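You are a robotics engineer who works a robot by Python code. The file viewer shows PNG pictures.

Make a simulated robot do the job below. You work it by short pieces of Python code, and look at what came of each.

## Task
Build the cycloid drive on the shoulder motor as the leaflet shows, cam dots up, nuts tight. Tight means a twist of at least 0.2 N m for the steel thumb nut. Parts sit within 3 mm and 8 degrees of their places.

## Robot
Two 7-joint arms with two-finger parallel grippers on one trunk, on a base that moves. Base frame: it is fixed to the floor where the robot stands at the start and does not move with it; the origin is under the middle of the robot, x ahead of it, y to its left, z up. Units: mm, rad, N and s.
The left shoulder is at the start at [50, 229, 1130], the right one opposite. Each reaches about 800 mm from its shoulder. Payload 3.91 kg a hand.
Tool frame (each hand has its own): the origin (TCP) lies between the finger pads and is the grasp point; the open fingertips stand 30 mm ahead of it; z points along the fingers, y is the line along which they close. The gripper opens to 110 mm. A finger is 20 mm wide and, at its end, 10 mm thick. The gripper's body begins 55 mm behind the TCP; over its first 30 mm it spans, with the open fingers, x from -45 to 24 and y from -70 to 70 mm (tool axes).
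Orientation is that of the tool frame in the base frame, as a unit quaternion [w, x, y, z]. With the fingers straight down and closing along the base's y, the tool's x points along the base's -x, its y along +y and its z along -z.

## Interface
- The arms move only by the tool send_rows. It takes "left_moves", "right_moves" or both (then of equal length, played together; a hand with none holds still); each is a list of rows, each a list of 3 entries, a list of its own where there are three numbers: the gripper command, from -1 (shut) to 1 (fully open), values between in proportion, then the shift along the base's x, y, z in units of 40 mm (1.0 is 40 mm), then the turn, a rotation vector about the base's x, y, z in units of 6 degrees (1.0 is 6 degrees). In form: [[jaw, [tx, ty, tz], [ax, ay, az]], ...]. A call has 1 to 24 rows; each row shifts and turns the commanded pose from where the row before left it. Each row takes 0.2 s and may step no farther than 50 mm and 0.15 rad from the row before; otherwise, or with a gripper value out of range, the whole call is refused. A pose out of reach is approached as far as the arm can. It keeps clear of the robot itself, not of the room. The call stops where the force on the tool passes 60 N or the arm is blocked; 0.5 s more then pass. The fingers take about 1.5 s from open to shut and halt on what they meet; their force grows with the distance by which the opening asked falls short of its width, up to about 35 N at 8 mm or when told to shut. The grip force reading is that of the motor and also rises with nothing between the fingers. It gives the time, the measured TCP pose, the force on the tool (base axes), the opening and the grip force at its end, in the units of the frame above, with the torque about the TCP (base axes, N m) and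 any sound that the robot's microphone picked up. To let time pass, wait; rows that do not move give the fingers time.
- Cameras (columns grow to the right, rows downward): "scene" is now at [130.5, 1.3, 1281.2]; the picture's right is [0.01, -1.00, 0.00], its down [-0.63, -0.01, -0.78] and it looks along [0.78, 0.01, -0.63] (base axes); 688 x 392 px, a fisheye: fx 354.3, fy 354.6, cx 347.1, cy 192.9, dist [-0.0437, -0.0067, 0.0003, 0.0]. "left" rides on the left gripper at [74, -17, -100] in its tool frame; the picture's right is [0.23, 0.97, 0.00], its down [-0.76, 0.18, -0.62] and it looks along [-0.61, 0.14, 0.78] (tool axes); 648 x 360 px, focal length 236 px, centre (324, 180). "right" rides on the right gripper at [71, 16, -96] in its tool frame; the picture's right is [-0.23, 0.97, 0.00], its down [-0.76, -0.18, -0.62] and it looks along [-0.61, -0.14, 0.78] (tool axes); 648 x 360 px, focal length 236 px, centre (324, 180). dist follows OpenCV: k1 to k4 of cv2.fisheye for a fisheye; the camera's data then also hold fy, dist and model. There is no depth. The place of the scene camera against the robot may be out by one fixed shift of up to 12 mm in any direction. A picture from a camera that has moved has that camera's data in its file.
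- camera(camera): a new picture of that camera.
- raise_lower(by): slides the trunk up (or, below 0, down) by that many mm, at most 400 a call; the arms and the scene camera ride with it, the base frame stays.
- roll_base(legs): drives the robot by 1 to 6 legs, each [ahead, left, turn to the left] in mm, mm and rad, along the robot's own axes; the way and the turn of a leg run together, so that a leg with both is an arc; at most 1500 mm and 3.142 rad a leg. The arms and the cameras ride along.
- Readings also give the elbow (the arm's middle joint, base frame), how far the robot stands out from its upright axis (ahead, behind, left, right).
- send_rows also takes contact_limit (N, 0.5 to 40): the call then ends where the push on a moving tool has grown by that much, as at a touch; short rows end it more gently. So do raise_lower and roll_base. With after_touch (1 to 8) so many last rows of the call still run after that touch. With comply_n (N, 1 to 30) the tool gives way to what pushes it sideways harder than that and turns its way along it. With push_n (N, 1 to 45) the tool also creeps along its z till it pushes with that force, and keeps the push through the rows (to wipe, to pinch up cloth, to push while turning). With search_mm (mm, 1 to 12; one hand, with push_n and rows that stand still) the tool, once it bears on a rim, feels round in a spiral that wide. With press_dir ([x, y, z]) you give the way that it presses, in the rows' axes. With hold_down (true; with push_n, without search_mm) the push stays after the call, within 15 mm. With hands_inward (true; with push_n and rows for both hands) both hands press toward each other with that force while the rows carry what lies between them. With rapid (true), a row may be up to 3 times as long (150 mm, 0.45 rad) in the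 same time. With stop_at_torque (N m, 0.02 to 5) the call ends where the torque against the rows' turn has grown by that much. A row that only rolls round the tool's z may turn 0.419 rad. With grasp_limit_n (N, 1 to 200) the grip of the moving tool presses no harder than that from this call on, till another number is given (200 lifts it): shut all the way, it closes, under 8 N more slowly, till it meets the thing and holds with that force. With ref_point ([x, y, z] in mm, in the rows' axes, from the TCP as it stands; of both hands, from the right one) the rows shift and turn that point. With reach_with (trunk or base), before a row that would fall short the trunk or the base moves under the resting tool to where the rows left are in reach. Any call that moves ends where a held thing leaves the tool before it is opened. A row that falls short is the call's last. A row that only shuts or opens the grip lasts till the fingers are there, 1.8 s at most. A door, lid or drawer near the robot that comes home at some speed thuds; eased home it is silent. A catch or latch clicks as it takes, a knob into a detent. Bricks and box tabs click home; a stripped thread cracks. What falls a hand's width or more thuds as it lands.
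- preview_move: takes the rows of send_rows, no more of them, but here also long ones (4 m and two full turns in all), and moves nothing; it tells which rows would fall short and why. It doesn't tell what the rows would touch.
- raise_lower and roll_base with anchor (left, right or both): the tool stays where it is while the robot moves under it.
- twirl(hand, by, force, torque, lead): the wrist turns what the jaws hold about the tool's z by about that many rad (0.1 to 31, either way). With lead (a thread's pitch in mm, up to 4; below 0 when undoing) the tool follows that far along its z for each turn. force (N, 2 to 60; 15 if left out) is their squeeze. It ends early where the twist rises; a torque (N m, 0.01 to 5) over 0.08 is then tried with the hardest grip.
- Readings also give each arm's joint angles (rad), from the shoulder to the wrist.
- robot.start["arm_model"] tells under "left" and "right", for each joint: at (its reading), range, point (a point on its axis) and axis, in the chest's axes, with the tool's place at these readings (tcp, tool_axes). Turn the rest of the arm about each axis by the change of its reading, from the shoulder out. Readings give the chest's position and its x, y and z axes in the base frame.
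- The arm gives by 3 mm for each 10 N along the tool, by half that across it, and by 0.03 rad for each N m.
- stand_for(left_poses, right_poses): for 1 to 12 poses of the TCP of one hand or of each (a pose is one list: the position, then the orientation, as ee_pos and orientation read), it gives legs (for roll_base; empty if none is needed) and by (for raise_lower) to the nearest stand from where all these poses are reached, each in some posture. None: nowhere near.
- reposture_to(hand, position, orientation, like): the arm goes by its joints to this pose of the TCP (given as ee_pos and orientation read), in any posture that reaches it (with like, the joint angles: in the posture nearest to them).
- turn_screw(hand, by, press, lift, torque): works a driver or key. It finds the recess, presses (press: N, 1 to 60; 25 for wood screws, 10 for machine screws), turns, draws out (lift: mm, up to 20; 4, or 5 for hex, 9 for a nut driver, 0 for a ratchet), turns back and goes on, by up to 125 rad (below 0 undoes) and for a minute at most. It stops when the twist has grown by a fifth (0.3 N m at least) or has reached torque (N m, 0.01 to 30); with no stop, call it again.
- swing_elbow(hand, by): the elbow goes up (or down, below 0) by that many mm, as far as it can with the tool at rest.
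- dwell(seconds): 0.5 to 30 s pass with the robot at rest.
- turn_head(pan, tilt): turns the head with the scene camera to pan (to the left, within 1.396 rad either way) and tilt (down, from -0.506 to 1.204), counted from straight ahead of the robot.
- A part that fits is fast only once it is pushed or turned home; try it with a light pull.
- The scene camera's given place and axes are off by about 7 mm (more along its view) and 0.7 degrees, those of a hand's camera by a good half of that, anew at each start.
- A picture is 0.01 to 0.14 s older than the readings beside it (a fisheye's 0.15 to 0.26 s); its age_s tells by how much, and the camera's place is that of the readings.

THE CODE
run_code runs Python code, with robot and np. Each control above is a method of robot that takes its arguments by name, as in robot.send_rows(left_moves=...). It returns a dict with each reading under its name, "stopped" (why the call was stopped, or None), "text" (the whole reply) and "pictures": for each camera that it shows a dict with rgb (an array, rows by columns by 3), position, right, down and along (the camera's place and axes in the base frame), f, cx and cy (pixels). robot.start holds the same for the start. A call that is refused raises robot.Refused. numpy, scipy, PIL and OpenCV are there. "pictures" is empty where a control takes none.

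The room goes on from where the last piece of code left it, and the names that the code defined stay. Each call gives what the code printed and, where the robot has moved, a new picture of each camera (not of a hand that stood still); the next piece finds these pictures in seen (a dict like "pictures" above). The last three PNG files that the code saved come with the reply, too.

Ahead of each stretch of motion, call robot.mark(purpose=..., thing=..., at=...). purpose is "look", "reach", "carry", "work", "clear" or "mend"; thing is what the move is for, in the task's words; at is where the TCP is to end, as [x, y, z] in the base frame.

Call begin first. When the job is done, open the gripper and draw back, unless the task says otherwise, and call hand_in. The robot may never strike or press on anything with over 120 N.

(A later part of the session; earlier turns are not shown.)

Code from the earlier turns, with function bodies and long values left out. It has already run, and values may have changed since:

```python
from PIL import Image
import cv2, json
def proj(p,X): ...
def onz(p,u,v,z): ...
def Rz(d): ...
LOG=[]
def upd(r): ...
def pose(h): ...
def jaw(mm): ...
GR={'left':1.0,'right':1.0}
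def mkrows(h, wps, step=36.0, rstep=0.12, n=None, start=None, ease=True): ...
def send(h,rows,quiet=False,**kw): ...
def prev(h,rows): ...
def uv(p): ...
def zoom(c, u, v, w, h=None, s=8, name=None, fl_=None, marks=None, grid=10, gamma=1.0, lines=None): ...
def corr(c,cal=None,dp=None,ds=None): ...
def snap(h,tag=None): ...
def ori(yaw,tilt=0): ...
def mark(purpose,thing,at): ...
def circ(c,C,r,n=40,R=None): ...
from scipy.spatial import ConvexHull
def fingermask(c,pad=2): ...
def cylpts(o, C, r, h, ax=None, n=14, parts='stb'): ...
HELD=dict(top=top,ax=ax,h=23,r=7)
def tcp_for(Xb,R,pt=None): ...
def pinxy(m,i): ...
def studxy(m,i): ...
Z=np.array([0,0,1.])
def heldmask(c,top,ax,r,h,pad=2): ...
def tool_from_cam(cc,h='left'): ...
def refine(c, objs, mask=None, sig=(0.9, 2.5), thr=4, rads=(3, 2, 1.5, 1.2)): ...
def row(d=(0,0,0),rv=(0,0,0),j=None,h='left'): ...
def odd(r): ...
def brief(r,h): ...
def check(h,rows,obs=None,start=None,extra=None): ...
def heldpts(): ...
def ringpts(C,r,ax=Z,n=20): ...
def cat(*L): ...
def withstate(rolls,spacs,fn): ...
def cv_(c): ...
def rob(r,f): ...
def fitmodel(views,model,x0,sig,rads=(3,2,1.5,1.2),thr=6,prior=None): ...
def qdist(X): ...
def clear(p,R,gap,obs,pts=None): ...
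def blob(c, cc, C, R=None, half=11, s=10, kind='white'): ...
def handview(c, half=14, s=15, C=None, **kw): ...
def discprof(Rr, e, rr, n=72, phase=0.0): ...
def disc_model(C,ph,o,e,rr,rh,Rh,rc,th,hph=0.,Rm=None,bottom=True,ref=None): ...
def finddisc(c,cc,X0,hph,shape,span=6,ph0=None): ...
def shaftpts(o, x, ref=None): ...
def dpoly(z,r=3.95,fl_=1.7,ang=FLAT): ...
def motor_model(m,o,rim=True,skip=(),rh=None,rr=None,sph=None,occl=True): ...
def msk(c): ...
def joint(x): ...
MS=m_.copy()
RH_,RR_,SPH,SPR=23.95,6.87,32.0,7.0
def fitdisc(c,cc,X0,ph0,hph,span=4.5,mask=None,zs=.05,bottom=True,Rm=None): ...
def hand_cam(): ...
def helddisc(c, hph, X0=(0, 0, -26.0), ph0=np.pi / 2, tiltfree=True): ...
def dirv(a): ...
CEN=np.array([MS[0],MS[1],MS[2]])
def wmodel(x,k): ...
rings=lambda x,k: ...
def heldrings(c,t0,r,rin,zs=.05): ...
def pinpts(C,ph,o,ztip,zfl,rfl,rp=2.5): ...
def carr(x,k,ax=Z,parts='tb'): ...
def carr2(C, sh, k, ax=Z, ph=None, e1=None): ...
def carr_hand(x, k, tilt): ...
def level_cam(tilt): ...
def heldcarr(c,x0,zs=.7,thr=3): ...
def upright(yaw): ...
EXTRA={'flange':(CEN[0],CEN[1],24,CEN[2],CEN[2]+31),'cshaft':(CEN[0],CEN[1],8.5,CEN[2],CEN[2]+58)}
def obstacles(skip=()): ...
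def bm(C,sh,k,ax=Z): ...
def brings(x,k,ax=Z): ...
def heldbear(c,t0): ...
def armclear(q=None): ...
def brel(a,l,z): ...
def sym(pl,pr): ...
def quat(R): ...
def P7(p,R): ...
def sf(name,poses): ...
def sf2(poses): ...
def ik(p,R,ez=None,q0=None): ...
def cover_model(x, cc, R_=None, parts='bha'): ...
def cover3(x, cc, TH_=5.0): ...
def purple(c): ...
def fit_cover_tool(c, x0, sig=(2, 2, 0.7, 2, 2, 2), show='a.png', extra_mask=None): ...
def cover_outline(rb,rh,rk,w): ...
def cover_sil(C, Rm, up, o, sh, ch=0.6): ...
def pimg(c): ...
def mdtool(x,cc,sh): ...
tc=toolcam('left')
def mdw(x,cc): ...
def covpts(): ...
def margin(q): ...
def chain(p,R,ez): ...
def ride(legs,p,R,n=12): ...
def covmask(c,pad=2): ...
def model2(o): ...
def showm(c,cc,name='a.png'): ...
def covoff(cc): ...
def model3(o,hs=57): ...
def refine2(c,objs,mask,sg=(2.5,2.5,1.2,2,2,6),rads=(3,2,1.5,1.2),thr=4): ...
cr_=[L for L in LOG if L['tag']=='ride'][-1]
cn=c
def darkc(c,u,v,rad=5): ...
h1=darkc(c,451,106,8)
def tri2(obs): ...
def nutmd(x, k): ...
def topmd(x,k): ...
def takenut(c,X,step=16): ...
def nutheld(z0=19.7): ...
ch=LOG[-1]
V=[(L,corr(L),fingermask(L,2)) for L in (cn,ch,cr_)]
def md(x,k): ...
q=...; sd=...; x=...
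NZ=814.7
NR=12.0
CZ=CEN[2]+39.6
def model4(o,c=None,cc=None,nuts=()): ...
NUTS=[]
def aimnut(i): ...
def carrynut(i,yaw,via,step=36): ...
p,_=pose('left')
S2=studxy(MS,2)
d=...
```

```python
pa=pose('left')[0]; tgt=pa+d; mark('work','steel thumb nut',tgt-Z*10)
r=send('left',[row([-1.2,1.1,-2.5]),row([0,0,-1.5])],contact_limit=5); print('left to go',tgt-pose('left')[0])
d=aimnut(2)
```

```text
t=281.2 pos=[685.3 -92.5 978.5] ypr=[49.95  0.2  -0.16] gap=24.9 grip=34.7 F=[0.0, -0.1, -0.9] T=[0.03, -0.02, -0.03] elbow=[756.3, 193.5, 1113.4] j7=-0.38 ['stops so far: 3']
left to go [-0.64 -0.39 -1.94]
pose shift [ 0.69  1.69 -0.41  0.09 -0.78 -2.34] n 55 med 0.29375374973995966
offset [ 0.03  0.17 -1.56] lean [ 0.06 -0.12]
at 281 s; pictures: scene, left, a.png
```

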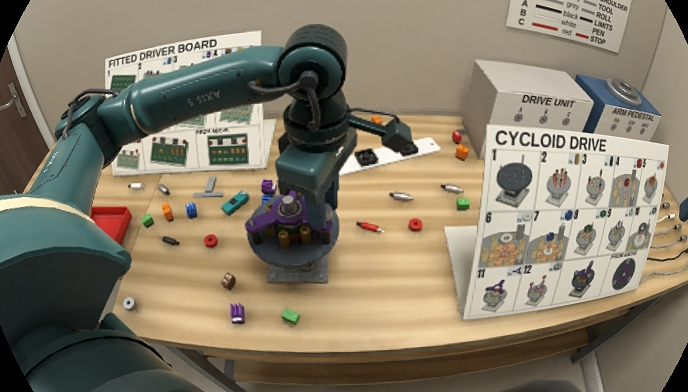

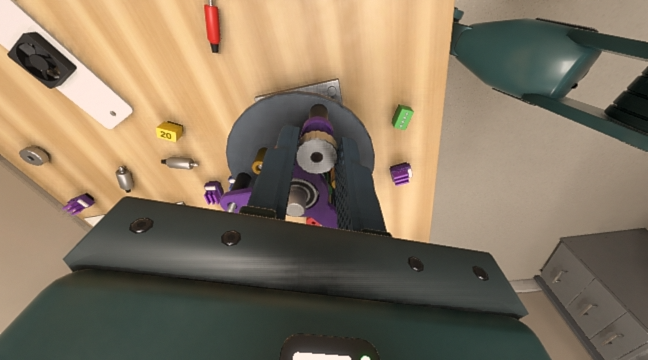

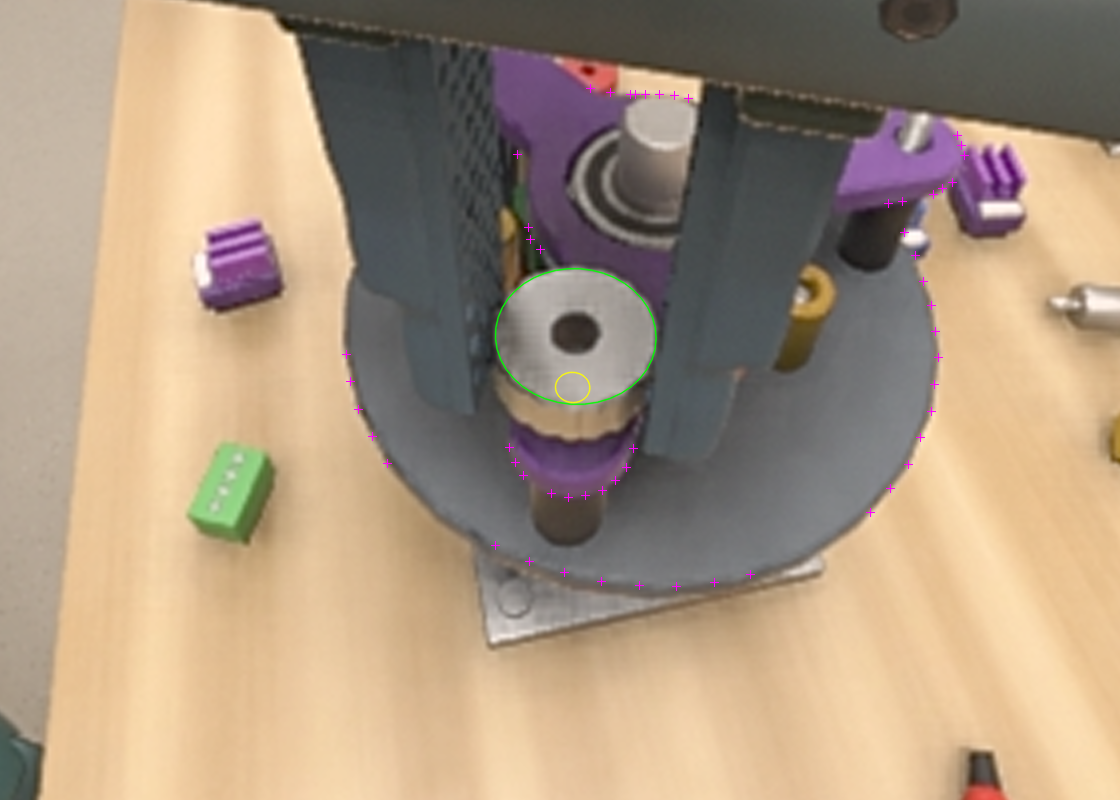

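```python
pa=pose('left')[0]; z_tip=pa[2]+d[2]
r=send('left',[row([0,0,-2.5])]*6+[row()],contact_limit=5); print('below the stud tip by',z_tip-pose('left')[0][2],odd(r)); print(r['text'])
d=aimnut(2)
```

```text
t=282.9 pos=[685.3 -93.  969.6] ypr=[49.95  0.3  -0.11] gap=24.9 grip=35.0 F=[0.6, -0.8, 0.3] T=[-0.07, 0.01, 0.02] elbow=[756.5, 194.8, 1108.4] j7=-0.386 ['stops so far: 3', "stopped in row 6 (left hand): the force on the tool changed by as much as was asked; the commanded pose now lies on the row's line, as far along as the tool got"]
below the stud tip by 7.339807878365946 ['stops so far: 3', "stopped in row 6 (left hand): the force on the tool changed by as much as was asked; the commanded pose now lies on the row's line, as far along as the tool got"]
time_s: 282.9
left_ee_pos: [685.3, -93.0, 969.6]
left_orientation: [-0.002, -0.422, 0.906, -0.002]
left_wrist_force: [0.6, -0.8, 0.3]
left_torque: [-0.07, 0.01, 0.02]
left_finger_gap: 24.9
left_grip_force: 35.0
left_joint angles: [1.227, 0.972, -1.196, 2.161, -1.682, 1.747, -0.386]
left_elbow: [756.5, 194.8, 1108.4]
right_ee_pos: [401.6, -443.3, 1147.4]
right_orientation: [0.149, 0.383, 0.905, -0.109]
right_wrist_force: [-0.5, -0.5, 0.5]
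right_torque: [0.02, 0.0, 0.01]
right_finger_gap: 34.4
right_grip_force: 0.1
right_joint angles: [1.873, 0.993, -1.332, 2.145, -1.534, 1.843, -1.955]
right_elbow: [109.0, -502.0, 1226.1]
left joints allow a turn about the tool's z of: [2.618, -3.316]
trunk travel left (down, up): [-386.0, 117.0]
robot x, y, heading: [266.3, 3.5, -0.737]
stands out: [429.0, 295.0, 540.0, 542.0]
chest position: [265.6, 0.5, 1166.0]
chest axes: [[0.7376, -0.6753, 0.0], [0.6753, 0.7376, 0.0001], [0.0, -0.0001, 1.0]]
head pan, tilt: [0.449, 0.801]
stops so far: 3
stopped in row 6 (left hand): the force on the tool changed by as much as was asked; the commanded pose now lies on the row's line, as far along as the tool got
pose shift [ 1.48  0.18 -1.23  0.59 -0.24  0.21] n 42 med 0.32784680939425326
offset [0.06 0.38 6.72] lean [-0.02 -0.04]
at 283 s; pictures: scene, left, a.png
```

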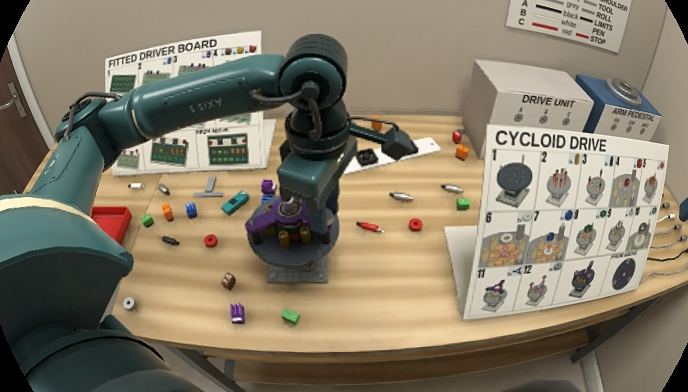

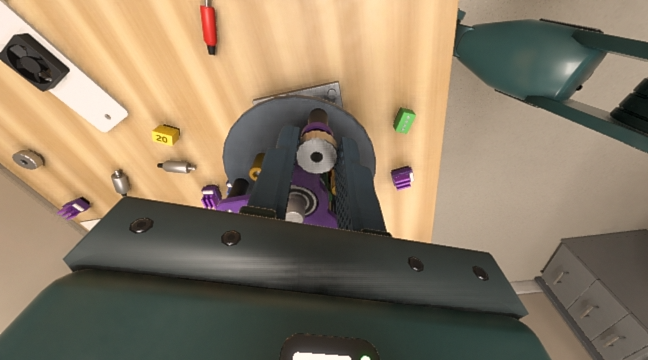

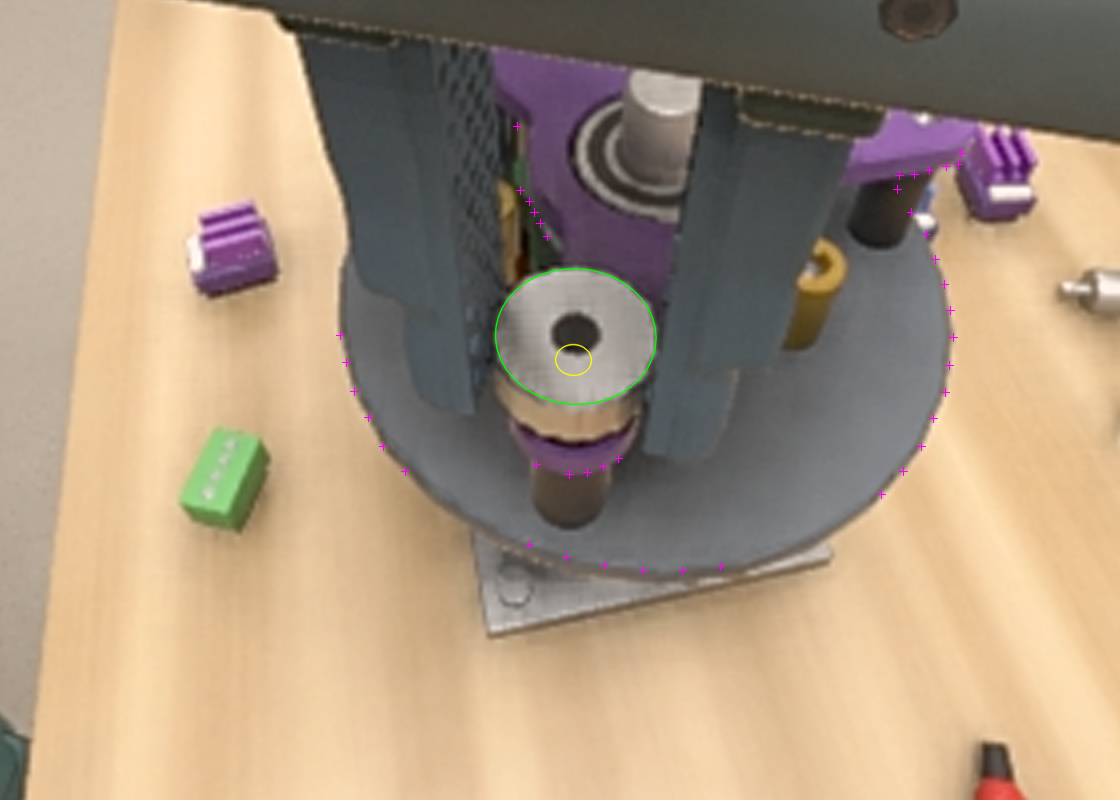

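```python
mark('work','steel thumb nut',pose('left')[0]-Z*5)
r=upd(robot.twirl(hand='left',by=31,force=15,torque=0.32,lead=1.0)); print(r['text'])
c=snap('left','twirl'); Image.fromarray(zoom(c,320,140,200,150,5,gamma=.75,grid=0)).save('a.png')
s=snap('scene'); Image.fromarray(zoom(s,300,215,120,100,9,gamma=0.7,grid=0)).save('b.png')
```

```text
time_s: 349.7
left_ee_pos: [685.6, -91.6, 967.5]
left_orientation: [-0.004, 0.646, 0.763, -0.006]
left_wrist_force: [0.3, 0.5, -0.3]
left_mean force: [0.05, 0.22, -0.06]
left_torque: [-0.02, 0.0, -0.02]
left_finger_gap: 39.1
left_grip_force: 0.1
left_joint angles: [1.114, 0.955, -1.07, 2.157, -1.714, 1.801, -2.686]
left_elbow: [752.3, 196.9, 1089.9]
right_ee_pos: [401.7, -443.2, 1147.5]
right_orientation: [0.149, 0.383, 0.905, -0.109]
right_wrist_force: [0.3, 0.0, -0.1]
right_mean force: [-0.08, -0.21, -0.05]
right_torque: [0.0, -0.01, 0.01]
right_finger_gap: 34.4
right_grip_force: 0.1
right_joint angles: [1.873, 0.993, -1.332, 2.145, -1.534, 1.843, -1.955]
right_elbow: [109.0, -502.0, 1226.1]
trunk travel left (down, up): [-386.0, 117.0]
robot x, y, heading: [266.3, 3.5, -0.737]
stands out: [426.0, 295.0, 540.0, 542.0]
chest position: [265.7, 0.5, 1166.0]
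chest axes: [[0.7376, -0.6753, 0.0], [0.6753, 0.7376, 0.0], [0.0, 0.0, 1.0]]
head pan, tilt: [0.449, 0.801]
stops so far: 3
fingers rolled: 21.118
strokes: 8
at 350 s; pictures: scene, left, a.png, b.png
```

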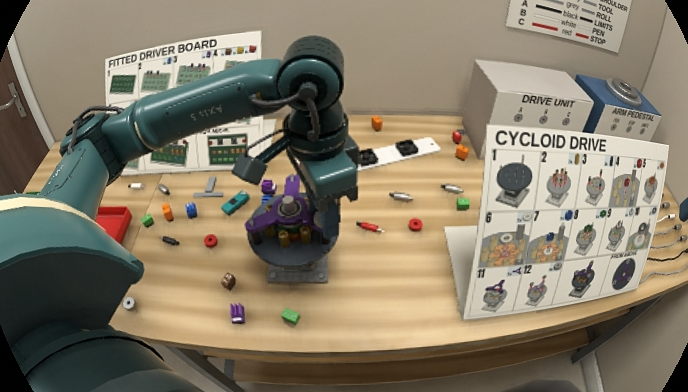

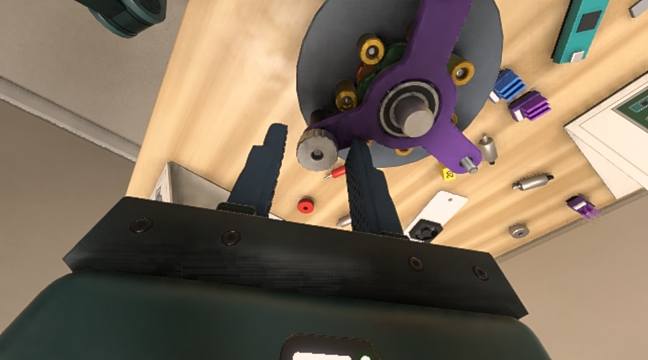

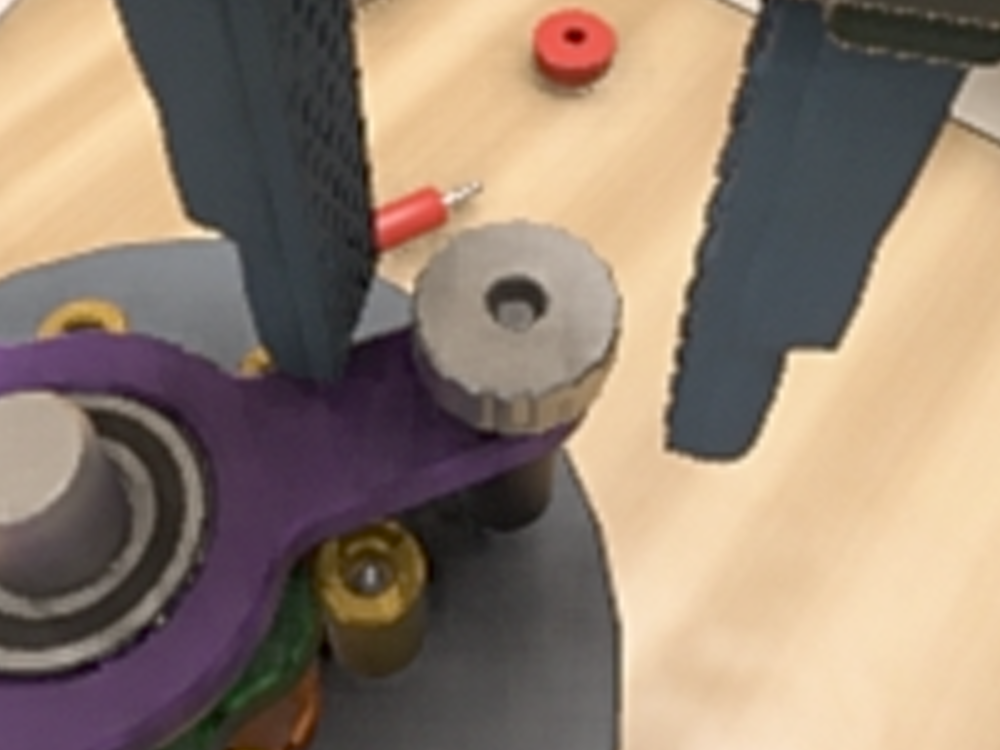

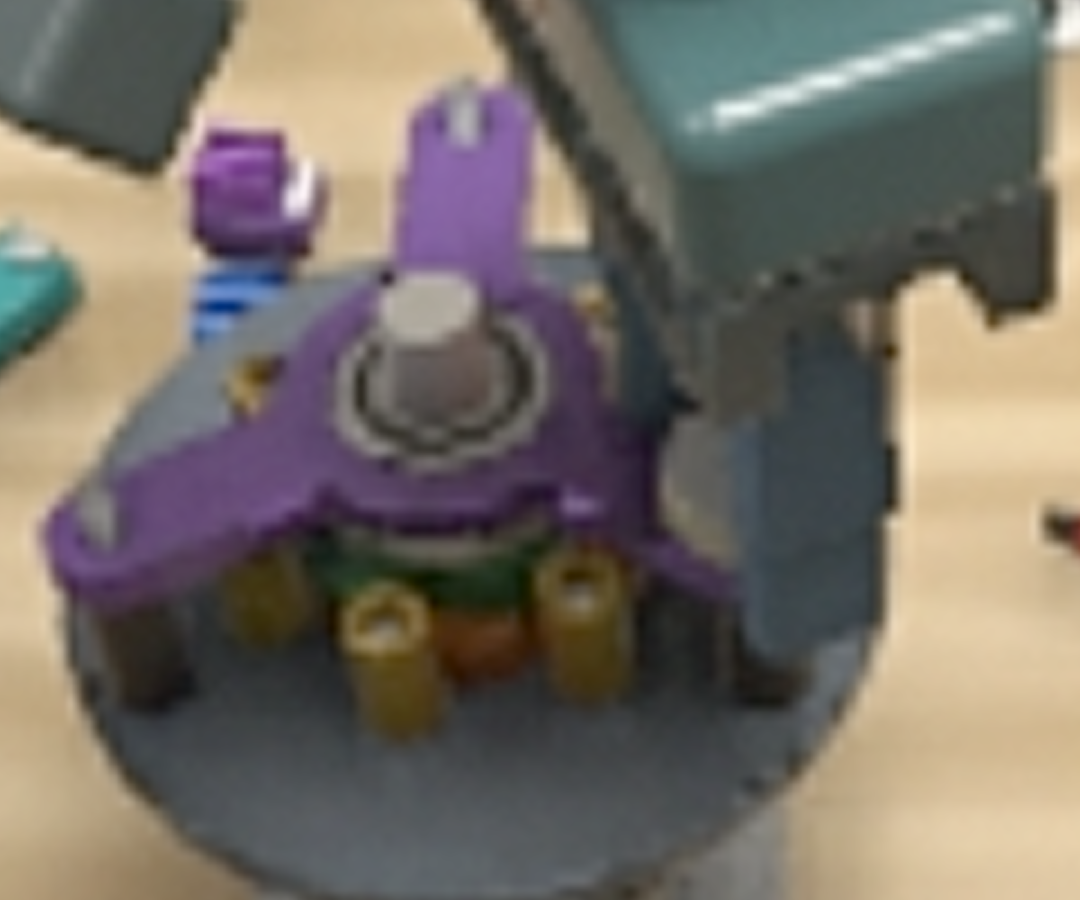

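```python
def nutheight(c,i,nuts):
    m=fingermask(c,2); k=corr(c)
    for j in nuts:
        q=np.r_[circ(k,studxy(MS,j)+Z*40,15),circ(k,studxy(MS,j)+Z*60,15)]; cv2.fillConvexPoly(m,np.round(q[ConvexHull(q).vertices]).astype(np.int32),1)
    cc=refine2(c,lambda o:model4(o,nuts=nuts),m,(2.5,2.5,1.2,1.5,1.5,5),rads=(4,3,2,1.5,1.2)); S=studxy(MS,i)
    x,sd,q=fitmodel([(c,cc,fingermask(c,1))],topmd,[S[0],S[1],S[2]+56,12,3.65],[.15,.15,5,.1,.2],rads=(5,3,2,1.5,1.2))
    p,R=tool_from_cam(cc); print('nut top above plate',round(x[2]-S[2],2),x.round(2),q,'in tool',(R.T@(x[:3]-p)).round(2))
    return zoom(c,*proj(cc,x[:3])[0],70,70,8,gamma=.8,grid=0,marks=proj(cc,topmd(x,cc)[0]))
Image.fromarray(nutheight(c,2,[2])).save('a.png'); print(r['stopped'])
```

```text
pose shift [-0.39  0.12 -1.21 -0.34 -1.72  4.66] n 123 med 0.2552532302959547
nut top above plate 54.91 [685.75 -91.24 945.85  12.22   3.76] (35, 0.17) in tool [-0.41  0.18 20.36]
None
at 350 s; pictures: a.png
```

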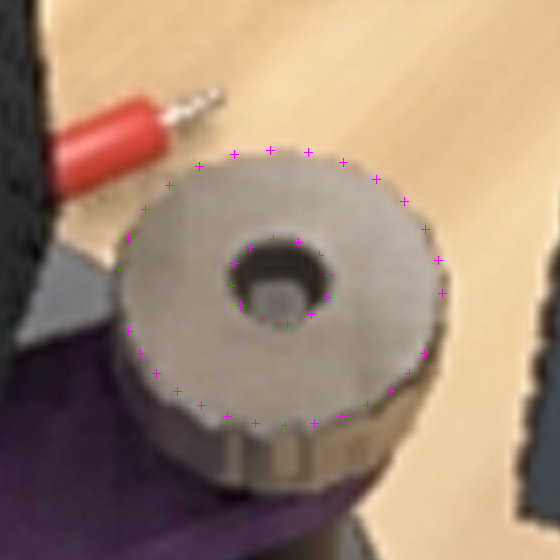

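```python
r=upd(robot.twirl(hand='left',by=20,force=15,torque=0.32,lead=1.0)); print(r['text'])
c=snap('left','twirl'); Image.fromarray(nutheight(c,2,[2])).save('a.png')
```

```text
time_s: 383.4
left_ee_pos: [687.1, -90.8, 965.5]
left_orientation: [-0.006, 0.407, 0.914, -0.003]
left_wrist_force: [-0.1, 0.0, -0.1]
left_mean force: [-0.1, -0.35, 0.21]
left_torque: [-0.01, -0.01, 0.01]
left_finger_gap: 39.1
left_grip_force: 0.0
left_joint angles: [1.087, 0.939, -1.042, 2.15, -1.726, 1.826, -2.121]
left_elbow: [750.0, 189.6, 1081.1]
right_ee_pos: [401.7, -443.2, 1147.5]
right_orientation: [0.149, 0.383, 0.905, -0.109]
right_wrist_force: [-0.1, -0.3, 0.2]
right_mean force: [0.24, 0.08, 0.17]
right_torque: [-0.02, 0.01, -0.04]
right_finger_gap: 34.4
right_grip_force: 0.0
right_joint angles: [1.873, 0.993, -1.332, 2.145, -1.534, 1.843, -1.955]
right_elbow: [109.0, -502.0, 1226.1]
trunk travel left (down, up): [-386.0, 117.0]
robot x, y, heading: [266.3, 3.5, -0.737]
stands out: [424.0, 295.0, 537.0, 542.0]
chest position: [265.7, 0.5, 1166.0]
chest axes: [[0.7376, -0.6753, 0.0], [0.6753, 0.7376, 0.0], [0.0, 0.0, 1.0]]
head pan, tilt: [0.449, 0.801]
stops so far: 3
fingers rolled: 5.707
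strokes: 4
stopped: the twist at the wrist rose to the torque asked for
pose shift [-0.4   0.84 -1.66 -0.24 -7.14  5.71] n 110 med 0.3336447617058214
nut top above plate 54.89 [685.59 -91.09 945.83  12.19   3.72] (34, 0.22) in tool [ 1.25  0.05 19.4 ]
at 383 s; pictures: scene, left, a.png
```

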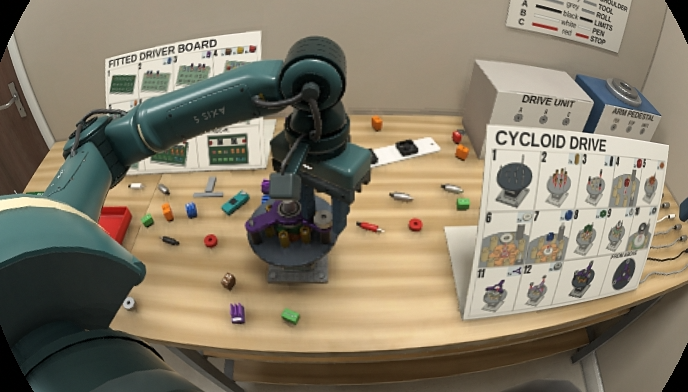

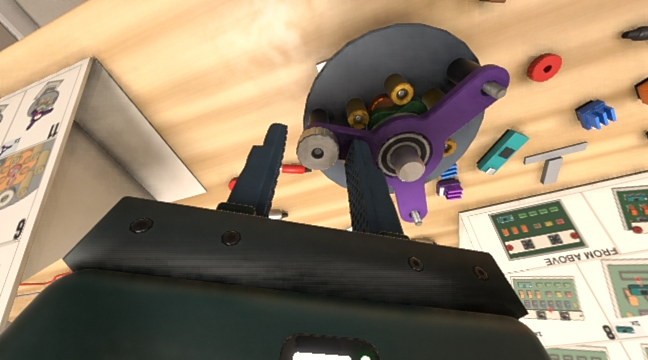

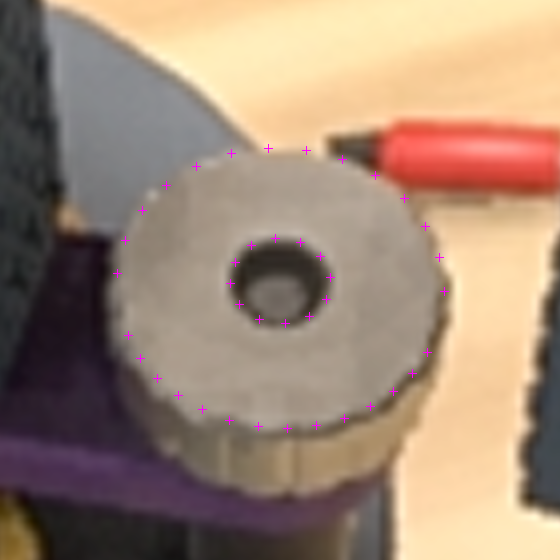

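```python
NUTS=[2]; EXTRA['nutA']=(S2[0],S2[1],13,CEN[2]+40,CEN[2]+55.2)
N1=onz(corr(cn),*h1,NZ); print(N1)
p,R_=pose('left'); R=ori(45); g=N1+Z*19; GR['left']=jaw(39)
rows=mkrows('left',[(p+Z*26,None,None),(p+np.array([3,50,40]),ori(-30),None),(np.array([695,150,965]),ori(10),None),(g+np.array([0,-15,55]),ori(42),None),(g+Z*30,R,None)],step=38,rstep=0.13)
pv=prev('left',rows); ok=check('left',rows); print(pv)
assert ok>4 and 'every row' in pv
mark('clear','steel thumb nut',p+Z*30); mark('reach','steel thumb nut',g); r=send('left',rows)
cn1=snap('left','hover'); cc=corr(cn1)
Image.fromarray(zoom(cn1,*proj(cc,N1)[0],70,70,10,gamma=0.9,grid=0,lines=[circ(cc,N1,12)])).save('a.png')
s=snap('scene'); Image.fromarray(zoom(s,295,220,120,100,9,gamma=0.7,grid=0)).save('b.png')
```

```text
[695.15 271.45 814.7 ]
rows 15 min clearance (5.2, 'nutA') at row 0.0 wrist dist 237 325
every row is in reach
t=386.9 pos=[694.8 270.3 862.7] ypr=[45.28  0.06  0.15] gap=39.1 grip=0.0 F=[0.1, -0.7, 0.1] T=[-0.01, -0.01, 0.04] elbow=[533.7, 426.9, 1254.7] j7=-1.506 ['stops so far: 3']
at 387 s; pictures: scene, left, a.png, b.png
```

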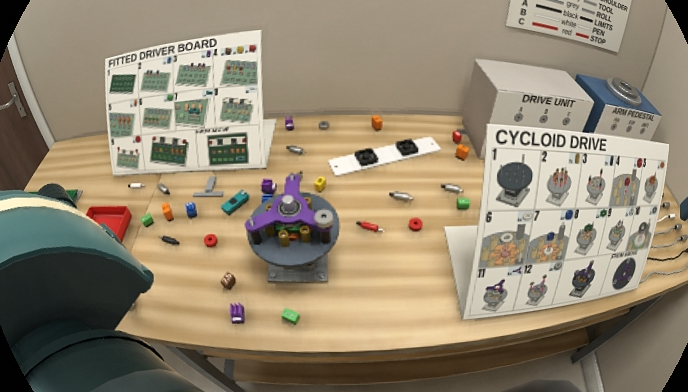

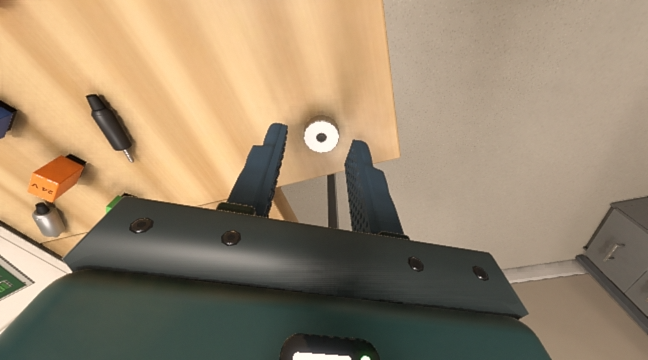

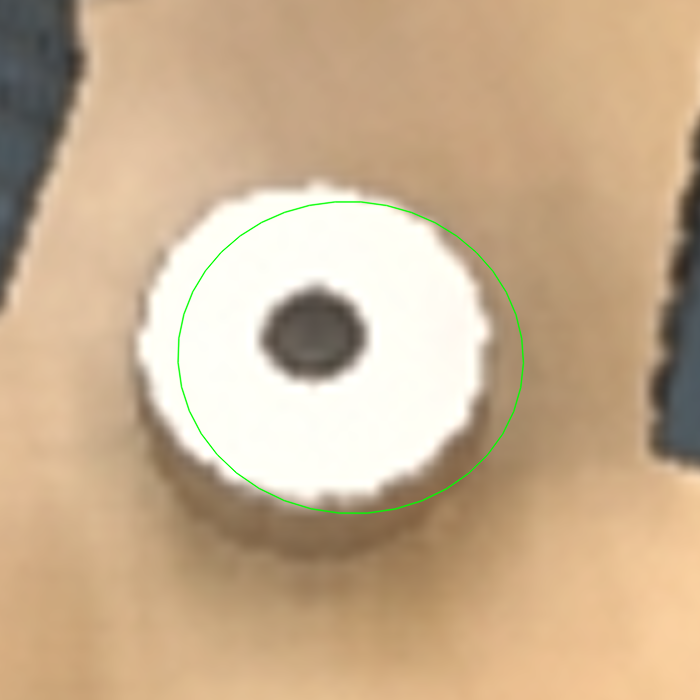

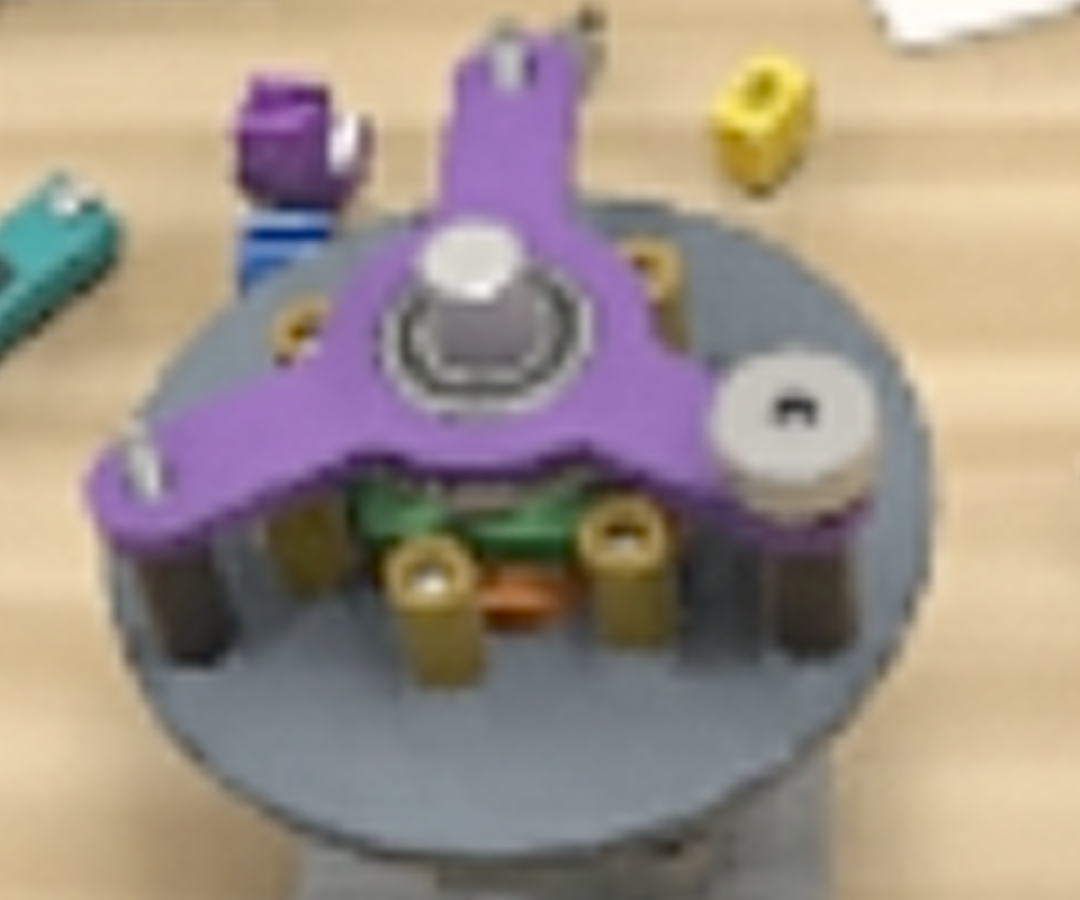

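```python
def nutmd(x,k): return cat(cylpts(k['position'],np.array(x[:3]),x[3],10.5,parts='tT'),ringpts(np.array(x[:3]),x[4],n=14))
def takenut(c,X,step=16):
    cc=corr(c); x,sd,q=fitmodel([(c,cc,fingermask(c,1))],nutmd,[X[0],X[1],NZ,NR,3.65],[3,3,.01,.3,.2],rads=(3,2,1.5,1.2)); print('nut',x.round(2),q)
    im=zoom(c,*proj(cc,x[:3])[0],60,60,8,gamma=1,grid=0,marks=proj(cc,nutmd(x,cc)[0]))
    if q[0]<30 or q[1]>0.35: Image.fromarray(im).save('a.png'); raise RuntimeError('bad fit')
    p,Rt=tool_from_cam(cc); g=x[:3]-Rt[:,2]*19.0; d=g-p; p0,_=pose('left'); print('shift',d)
    send('left',mkrows('left',[(p0+d*[1,1,0.4],None,None),(p0+d,None,None)],step=step)+[row(),row(j=-1)])
    im2=nutheld(); Image.fromarray(np.hstack([im,im2])).save('a.png')
def nutheld(z0=None):
    c1=snap('left','held'); z0=tool_from_cam(corr(c1))[0][2]-NZ if z0 is None else z0
    def md(x,k): return cat(cylpts(k['position'],np.array(x[:3]),x[3],10.5,-Z,parts='tT'),ringpts(np.array(x[:3]),x[4],n=14))
    x,sd,q=fitmodel([(c1,tc,fingermask(c1,1))],md,[0,0,z0,NR,3.65],[2,1,.2,.15,.2],rads=(3,2,1.5,1.2)); print('held top',x.round(2),sd.round(2),q,'z0',z0)
    HELD.update(top=x[:3],bot=x[:3]+Z*15,ax=-Z,h=15,r=12.7)
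    return zoom(c1,*proj(tc,x[:3])[0],60,60,8,gamma=1,grid=0,marks=proj(tc,md(x,tc)[0]))
X=onz(cc,*darkc(cn1,321,137,7),NZ); print(X); takenut(cn1,X)
```

```text
[693.66 273.76 814.7 ]
nut [693.58 273.75 814.7   12.03   3.54] (42, 0.13)
shift [ -0.77   3.41 -27.87]
t=388.5 pos=[693.8 272.9 835.6] ypr=[45.18  0.06  0.15] gap=24.9 grip=34.7 F=[0.5, 0.2, -0.7] T=[-0.02, -0.03, 0.01] elbow=[549.5, 423.2, 1242.0] j7=-1.459 ['stops so far: 3']
held top [-0.75 -0.05 20.5  12.01  3.68] [0.13 0.06 0.2  0.05 0.05] (38, 0.08) z0 20.508106298883263
at 389 s; pictures: scene, left, a.png
```

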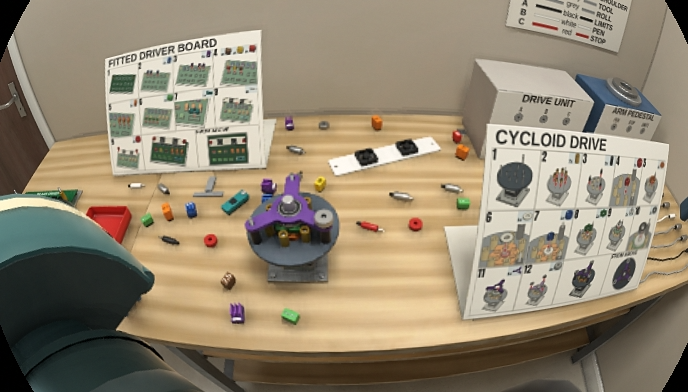

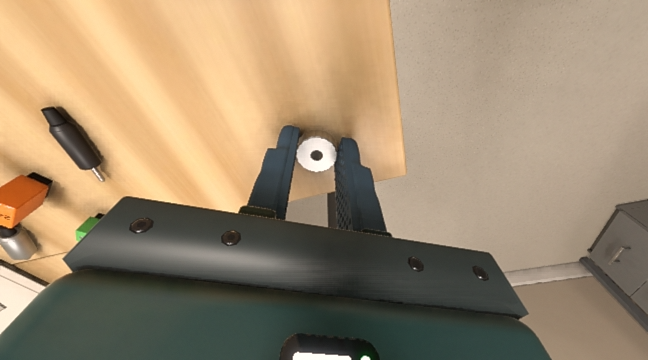

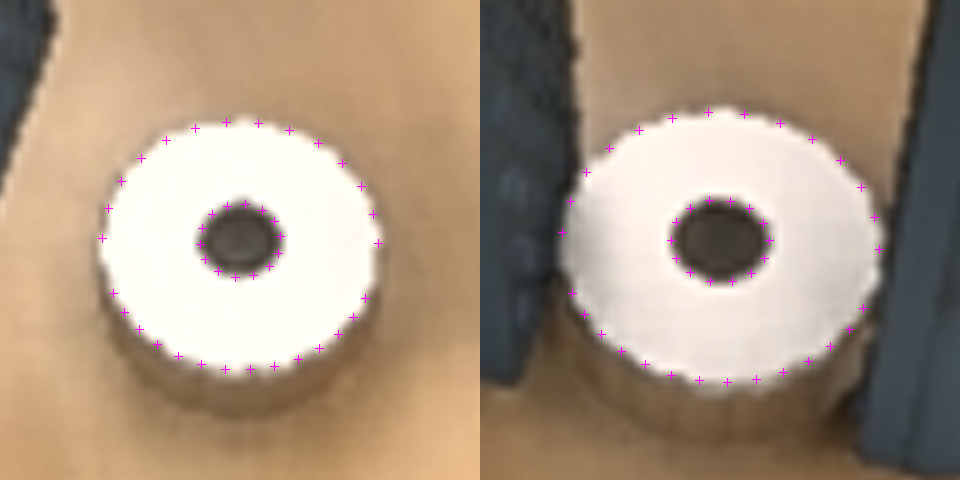

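```python
p,_=pose('left'); S1=studxy(MS,1)
d=carrynut(1,70,[(p+np.array([4,-15,65]),None,None),(np.array([714,120,985]),ori(60),None),(np.array([S1[0],S1[1]+12,998]),ori(70),None)])
```

```text
rows 11 min clearance (5.0, 's1') at row 10.5 wrist dist 254 301
every row is in reach
t=391.2 pos=[710.5   7.2 983.6] ypr=[69.89 -0.35 -0.1 ] gap=24.9 grip=35.0 F=[0.4, 0.5, -0.8] T=[0.03, -0.01, 0.0] elbow=[715.1, 301.8, 1133.4] j7=-0.264 ['stops so far: 3']
pose shift [ 0.69  0.87 -1.04  0.32 -0.45  0.84] n 91 med 0.31357932584283016
offset [ 0.13 -1.45 -6.42] lean [0.11 0.36]
at 391 s; pictures: scene, left, a.png
```

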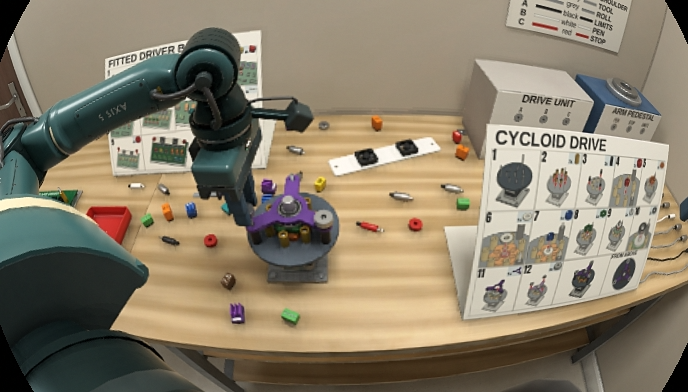

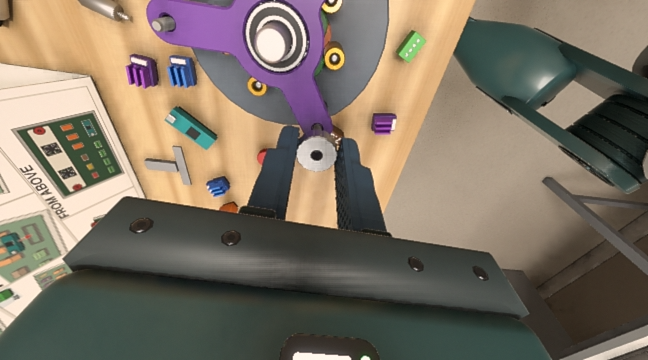

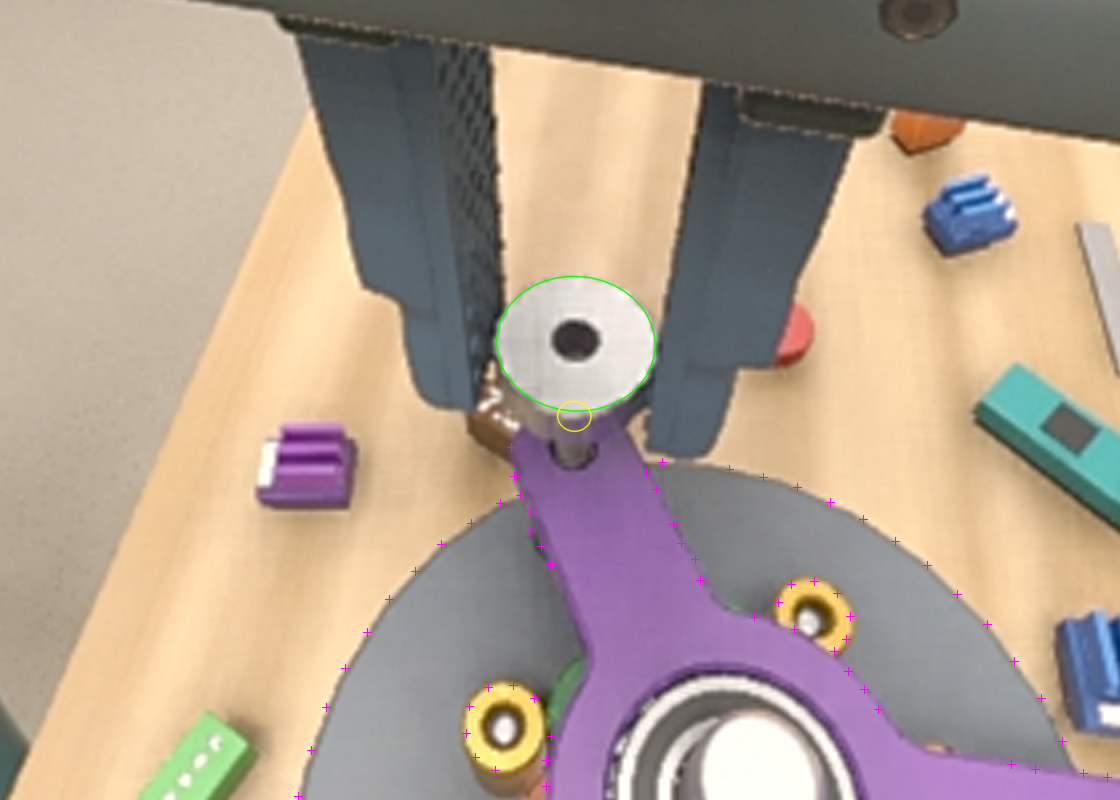

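```python
def setnut(d,i):
    pa=pose('left')[0]; z_tip=pa[2]+d[2]; mark('work','steel thumb nut',pa+d-Z*12)
    r=send('left',[row([d[0],d[1],d[2]+3.5])]+[row([0,0,-2.5])]*6+[row()],contact_limit=5); dep=z_tip-pose('left')[0][2]
    print('moved',pose('left')[0]-pa,'below the stud tip by',dep,r['stopped']); return dep
dep=setnut(d,1); d=aimnut(1)
```

```text
t=393.1 pos=[711.    4.6 973.3] ypr=[69.89  0.09  0.07] gap=24.9 grip=35.1 F=[-0.6, -1.9, 0.5] T=[0.01, -0.01, -0.01] elbow=[716.3, 304.7, 1132.6] j7=-0.265 ['stops so far: 3', "stopped in row 7 (left hand): the force on the tool changed by as much as was asked; the commanded pose now lies on the row's line, as far along as the tool got"]
moved [  0.5  -2.6 -10.3] below the stud tip by 3.8810682446867304 stopped in row 7 (left hand): the force on the tool changed by as much as was asked; the commanded pose now lies on the row's line, as far along as the tool got
pose shift [-0.72  0.24 -1.08  0.61 -0.15  1.89] n 95 med 0.23937955686755852
offset [0.18 0.94 6.35] lean [-0.    0.13]
at 393 s; pictures: scene, left, a.png
```

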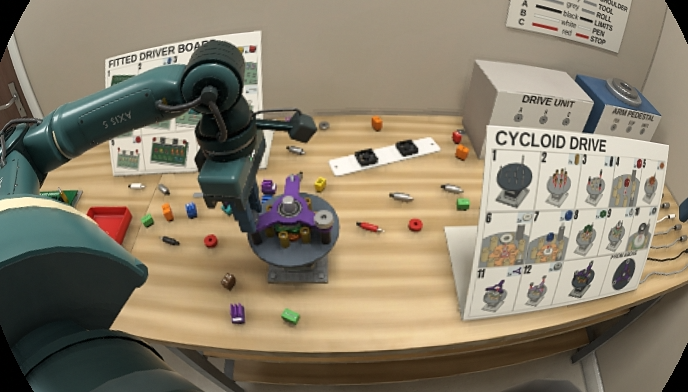

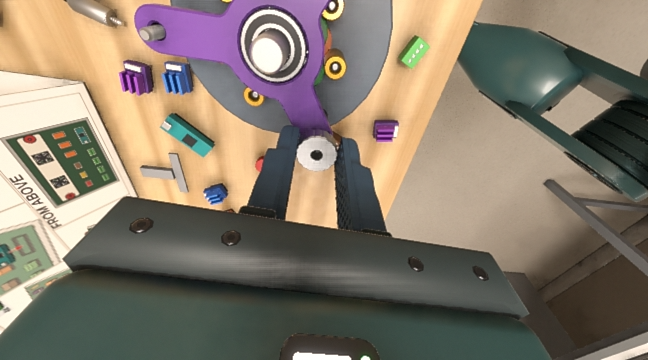

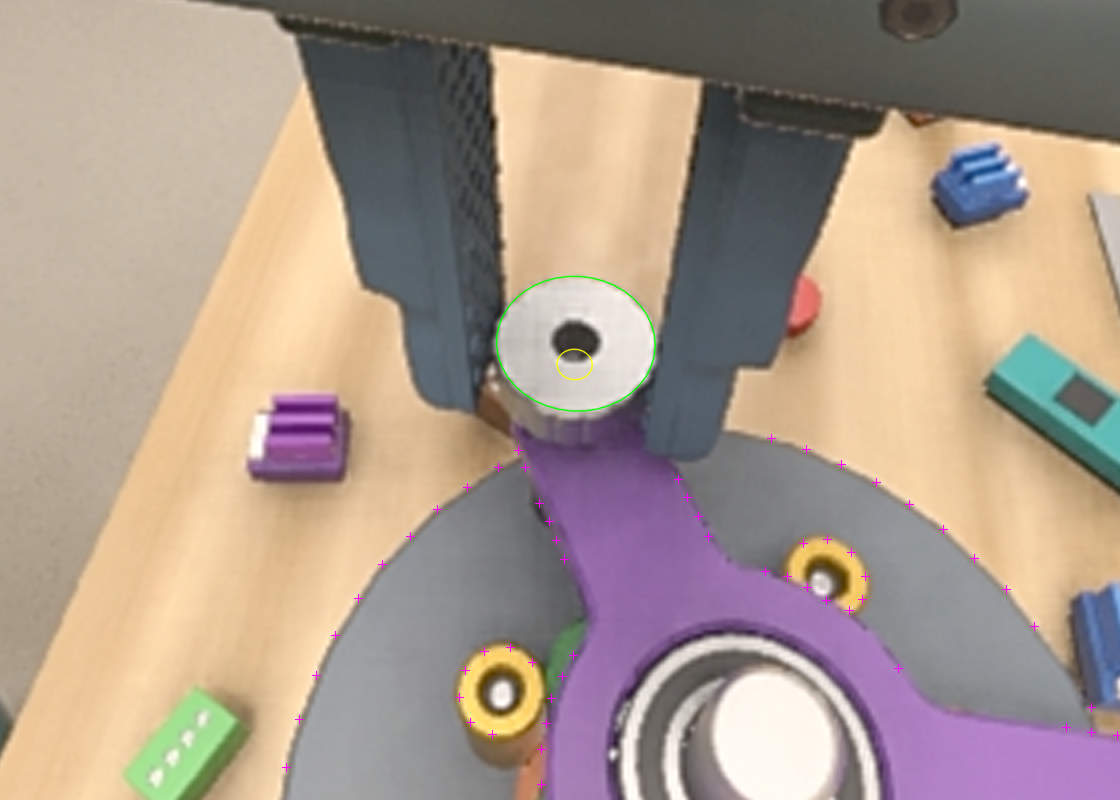

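```python
def spin(i):
    mark('work','steel thumb nut',pose('left')[0]-Z*5)
    r=upd(robot.twirl(hand='left',by=31,force=15,torque=0.32,lead=1.0)); brief(r,'left'); print([l for l in r['text'].split('\n') if l.startswith(('fingers','strokes','stopped','sound','the ','heard'))],odd(r))
    c=snap('left','twirl'); Image.fromarray(nutheight(c,i,NUTS+[i])).save('a.png'); return r
r=spin(1)
```

```text
t=461.4 pos=[712.5   8.3 969.3] ypr=[-60.82  -0.52  -0.89] gap=39.3 grip=0.1 F=[0.4, 0.3, -0.5] T=[-0.03, -0.01, 0.0] elbow=[709.5, 307.3, 1106.8] j7=-2.574 ['stops so far: 3', 'fingers rolled: 21.118', 'strokes: 8']
['fingers rolled: 21.118', 'strokes: 8'] ['stops so far: 3', 'fingers rolled: 21.118', 'strokes: 8']
pose shift [-0.82 -1.2   0.6  -0.76  0.34 13.75] n 47 med 0.3768038927118486
nut top above plate 56.34 [711.06   7.1  947.28  12.06   3.68] (38, 0.18) in tool [ 0.65  0.13 22.49]
at 461 s; pictures: scene, left, a.png
```

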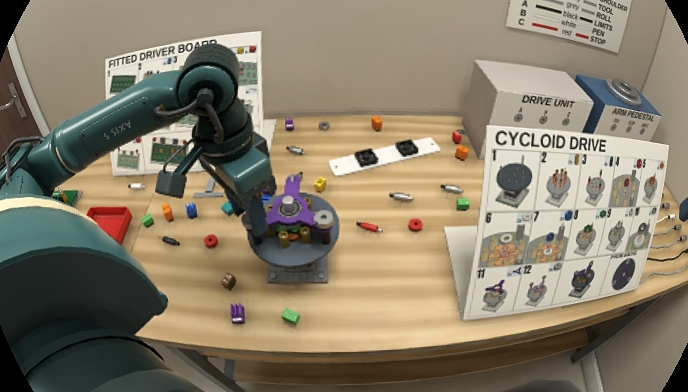

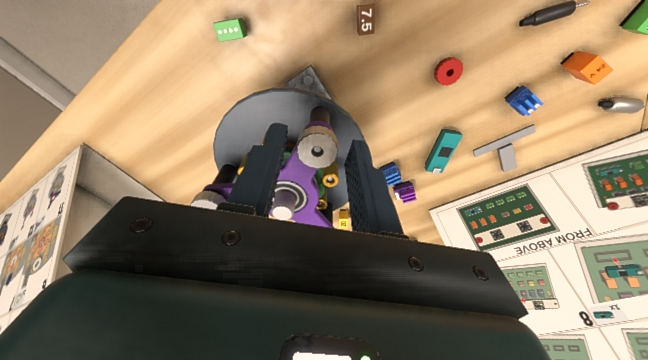

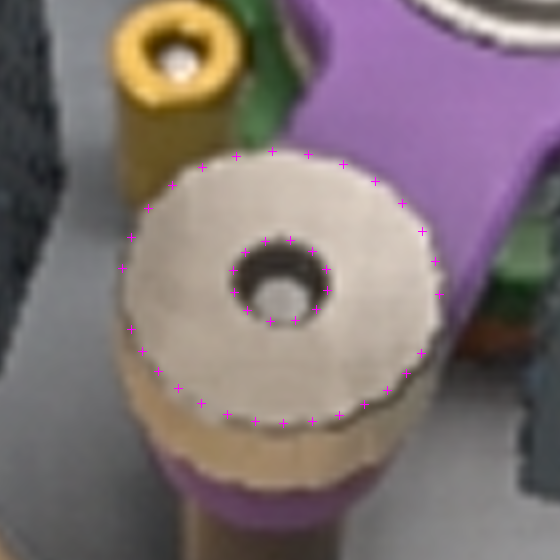

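```python
r=spin(1)
```

```text
t=493.5 pos=[711.7   7.2 969.3] ypr=[29.32  0.81 -0.38] gap=39.3 grip=0.0 F=[0.3, -0.3, -0.6] T=[0.03, -0.03, -0.01] elbow=[711.4, 303.3, 1102.9] j7=-0.998 ['stops so far: 3', 'fingers rolled: 4.555', 'strokes: 4', 'stopped: the twist at the wrist rose to the torque asked for']
['fingers rolled: 4.555', 'strokes: 4', 'stopped: the twist at the wrist rose to the torque asked for'] ['stops so far: 3', 'fingers rolled: 4.555', 'strokes: 4', 'stopped: the twist at the wrist rose to the torque asked for']
pose shift [ 0.35  0.92 -0.9  -7.02 -2.83  1.26] n 104 med 0.30735811970577703
nut top above plate 54.5 [711.2    7.57 945.44  12.17   3.8 ] (36, 0.22) in tool [ 0.04  0.05 22.95]
at 494 s; pictures: scene, left, a.png
```

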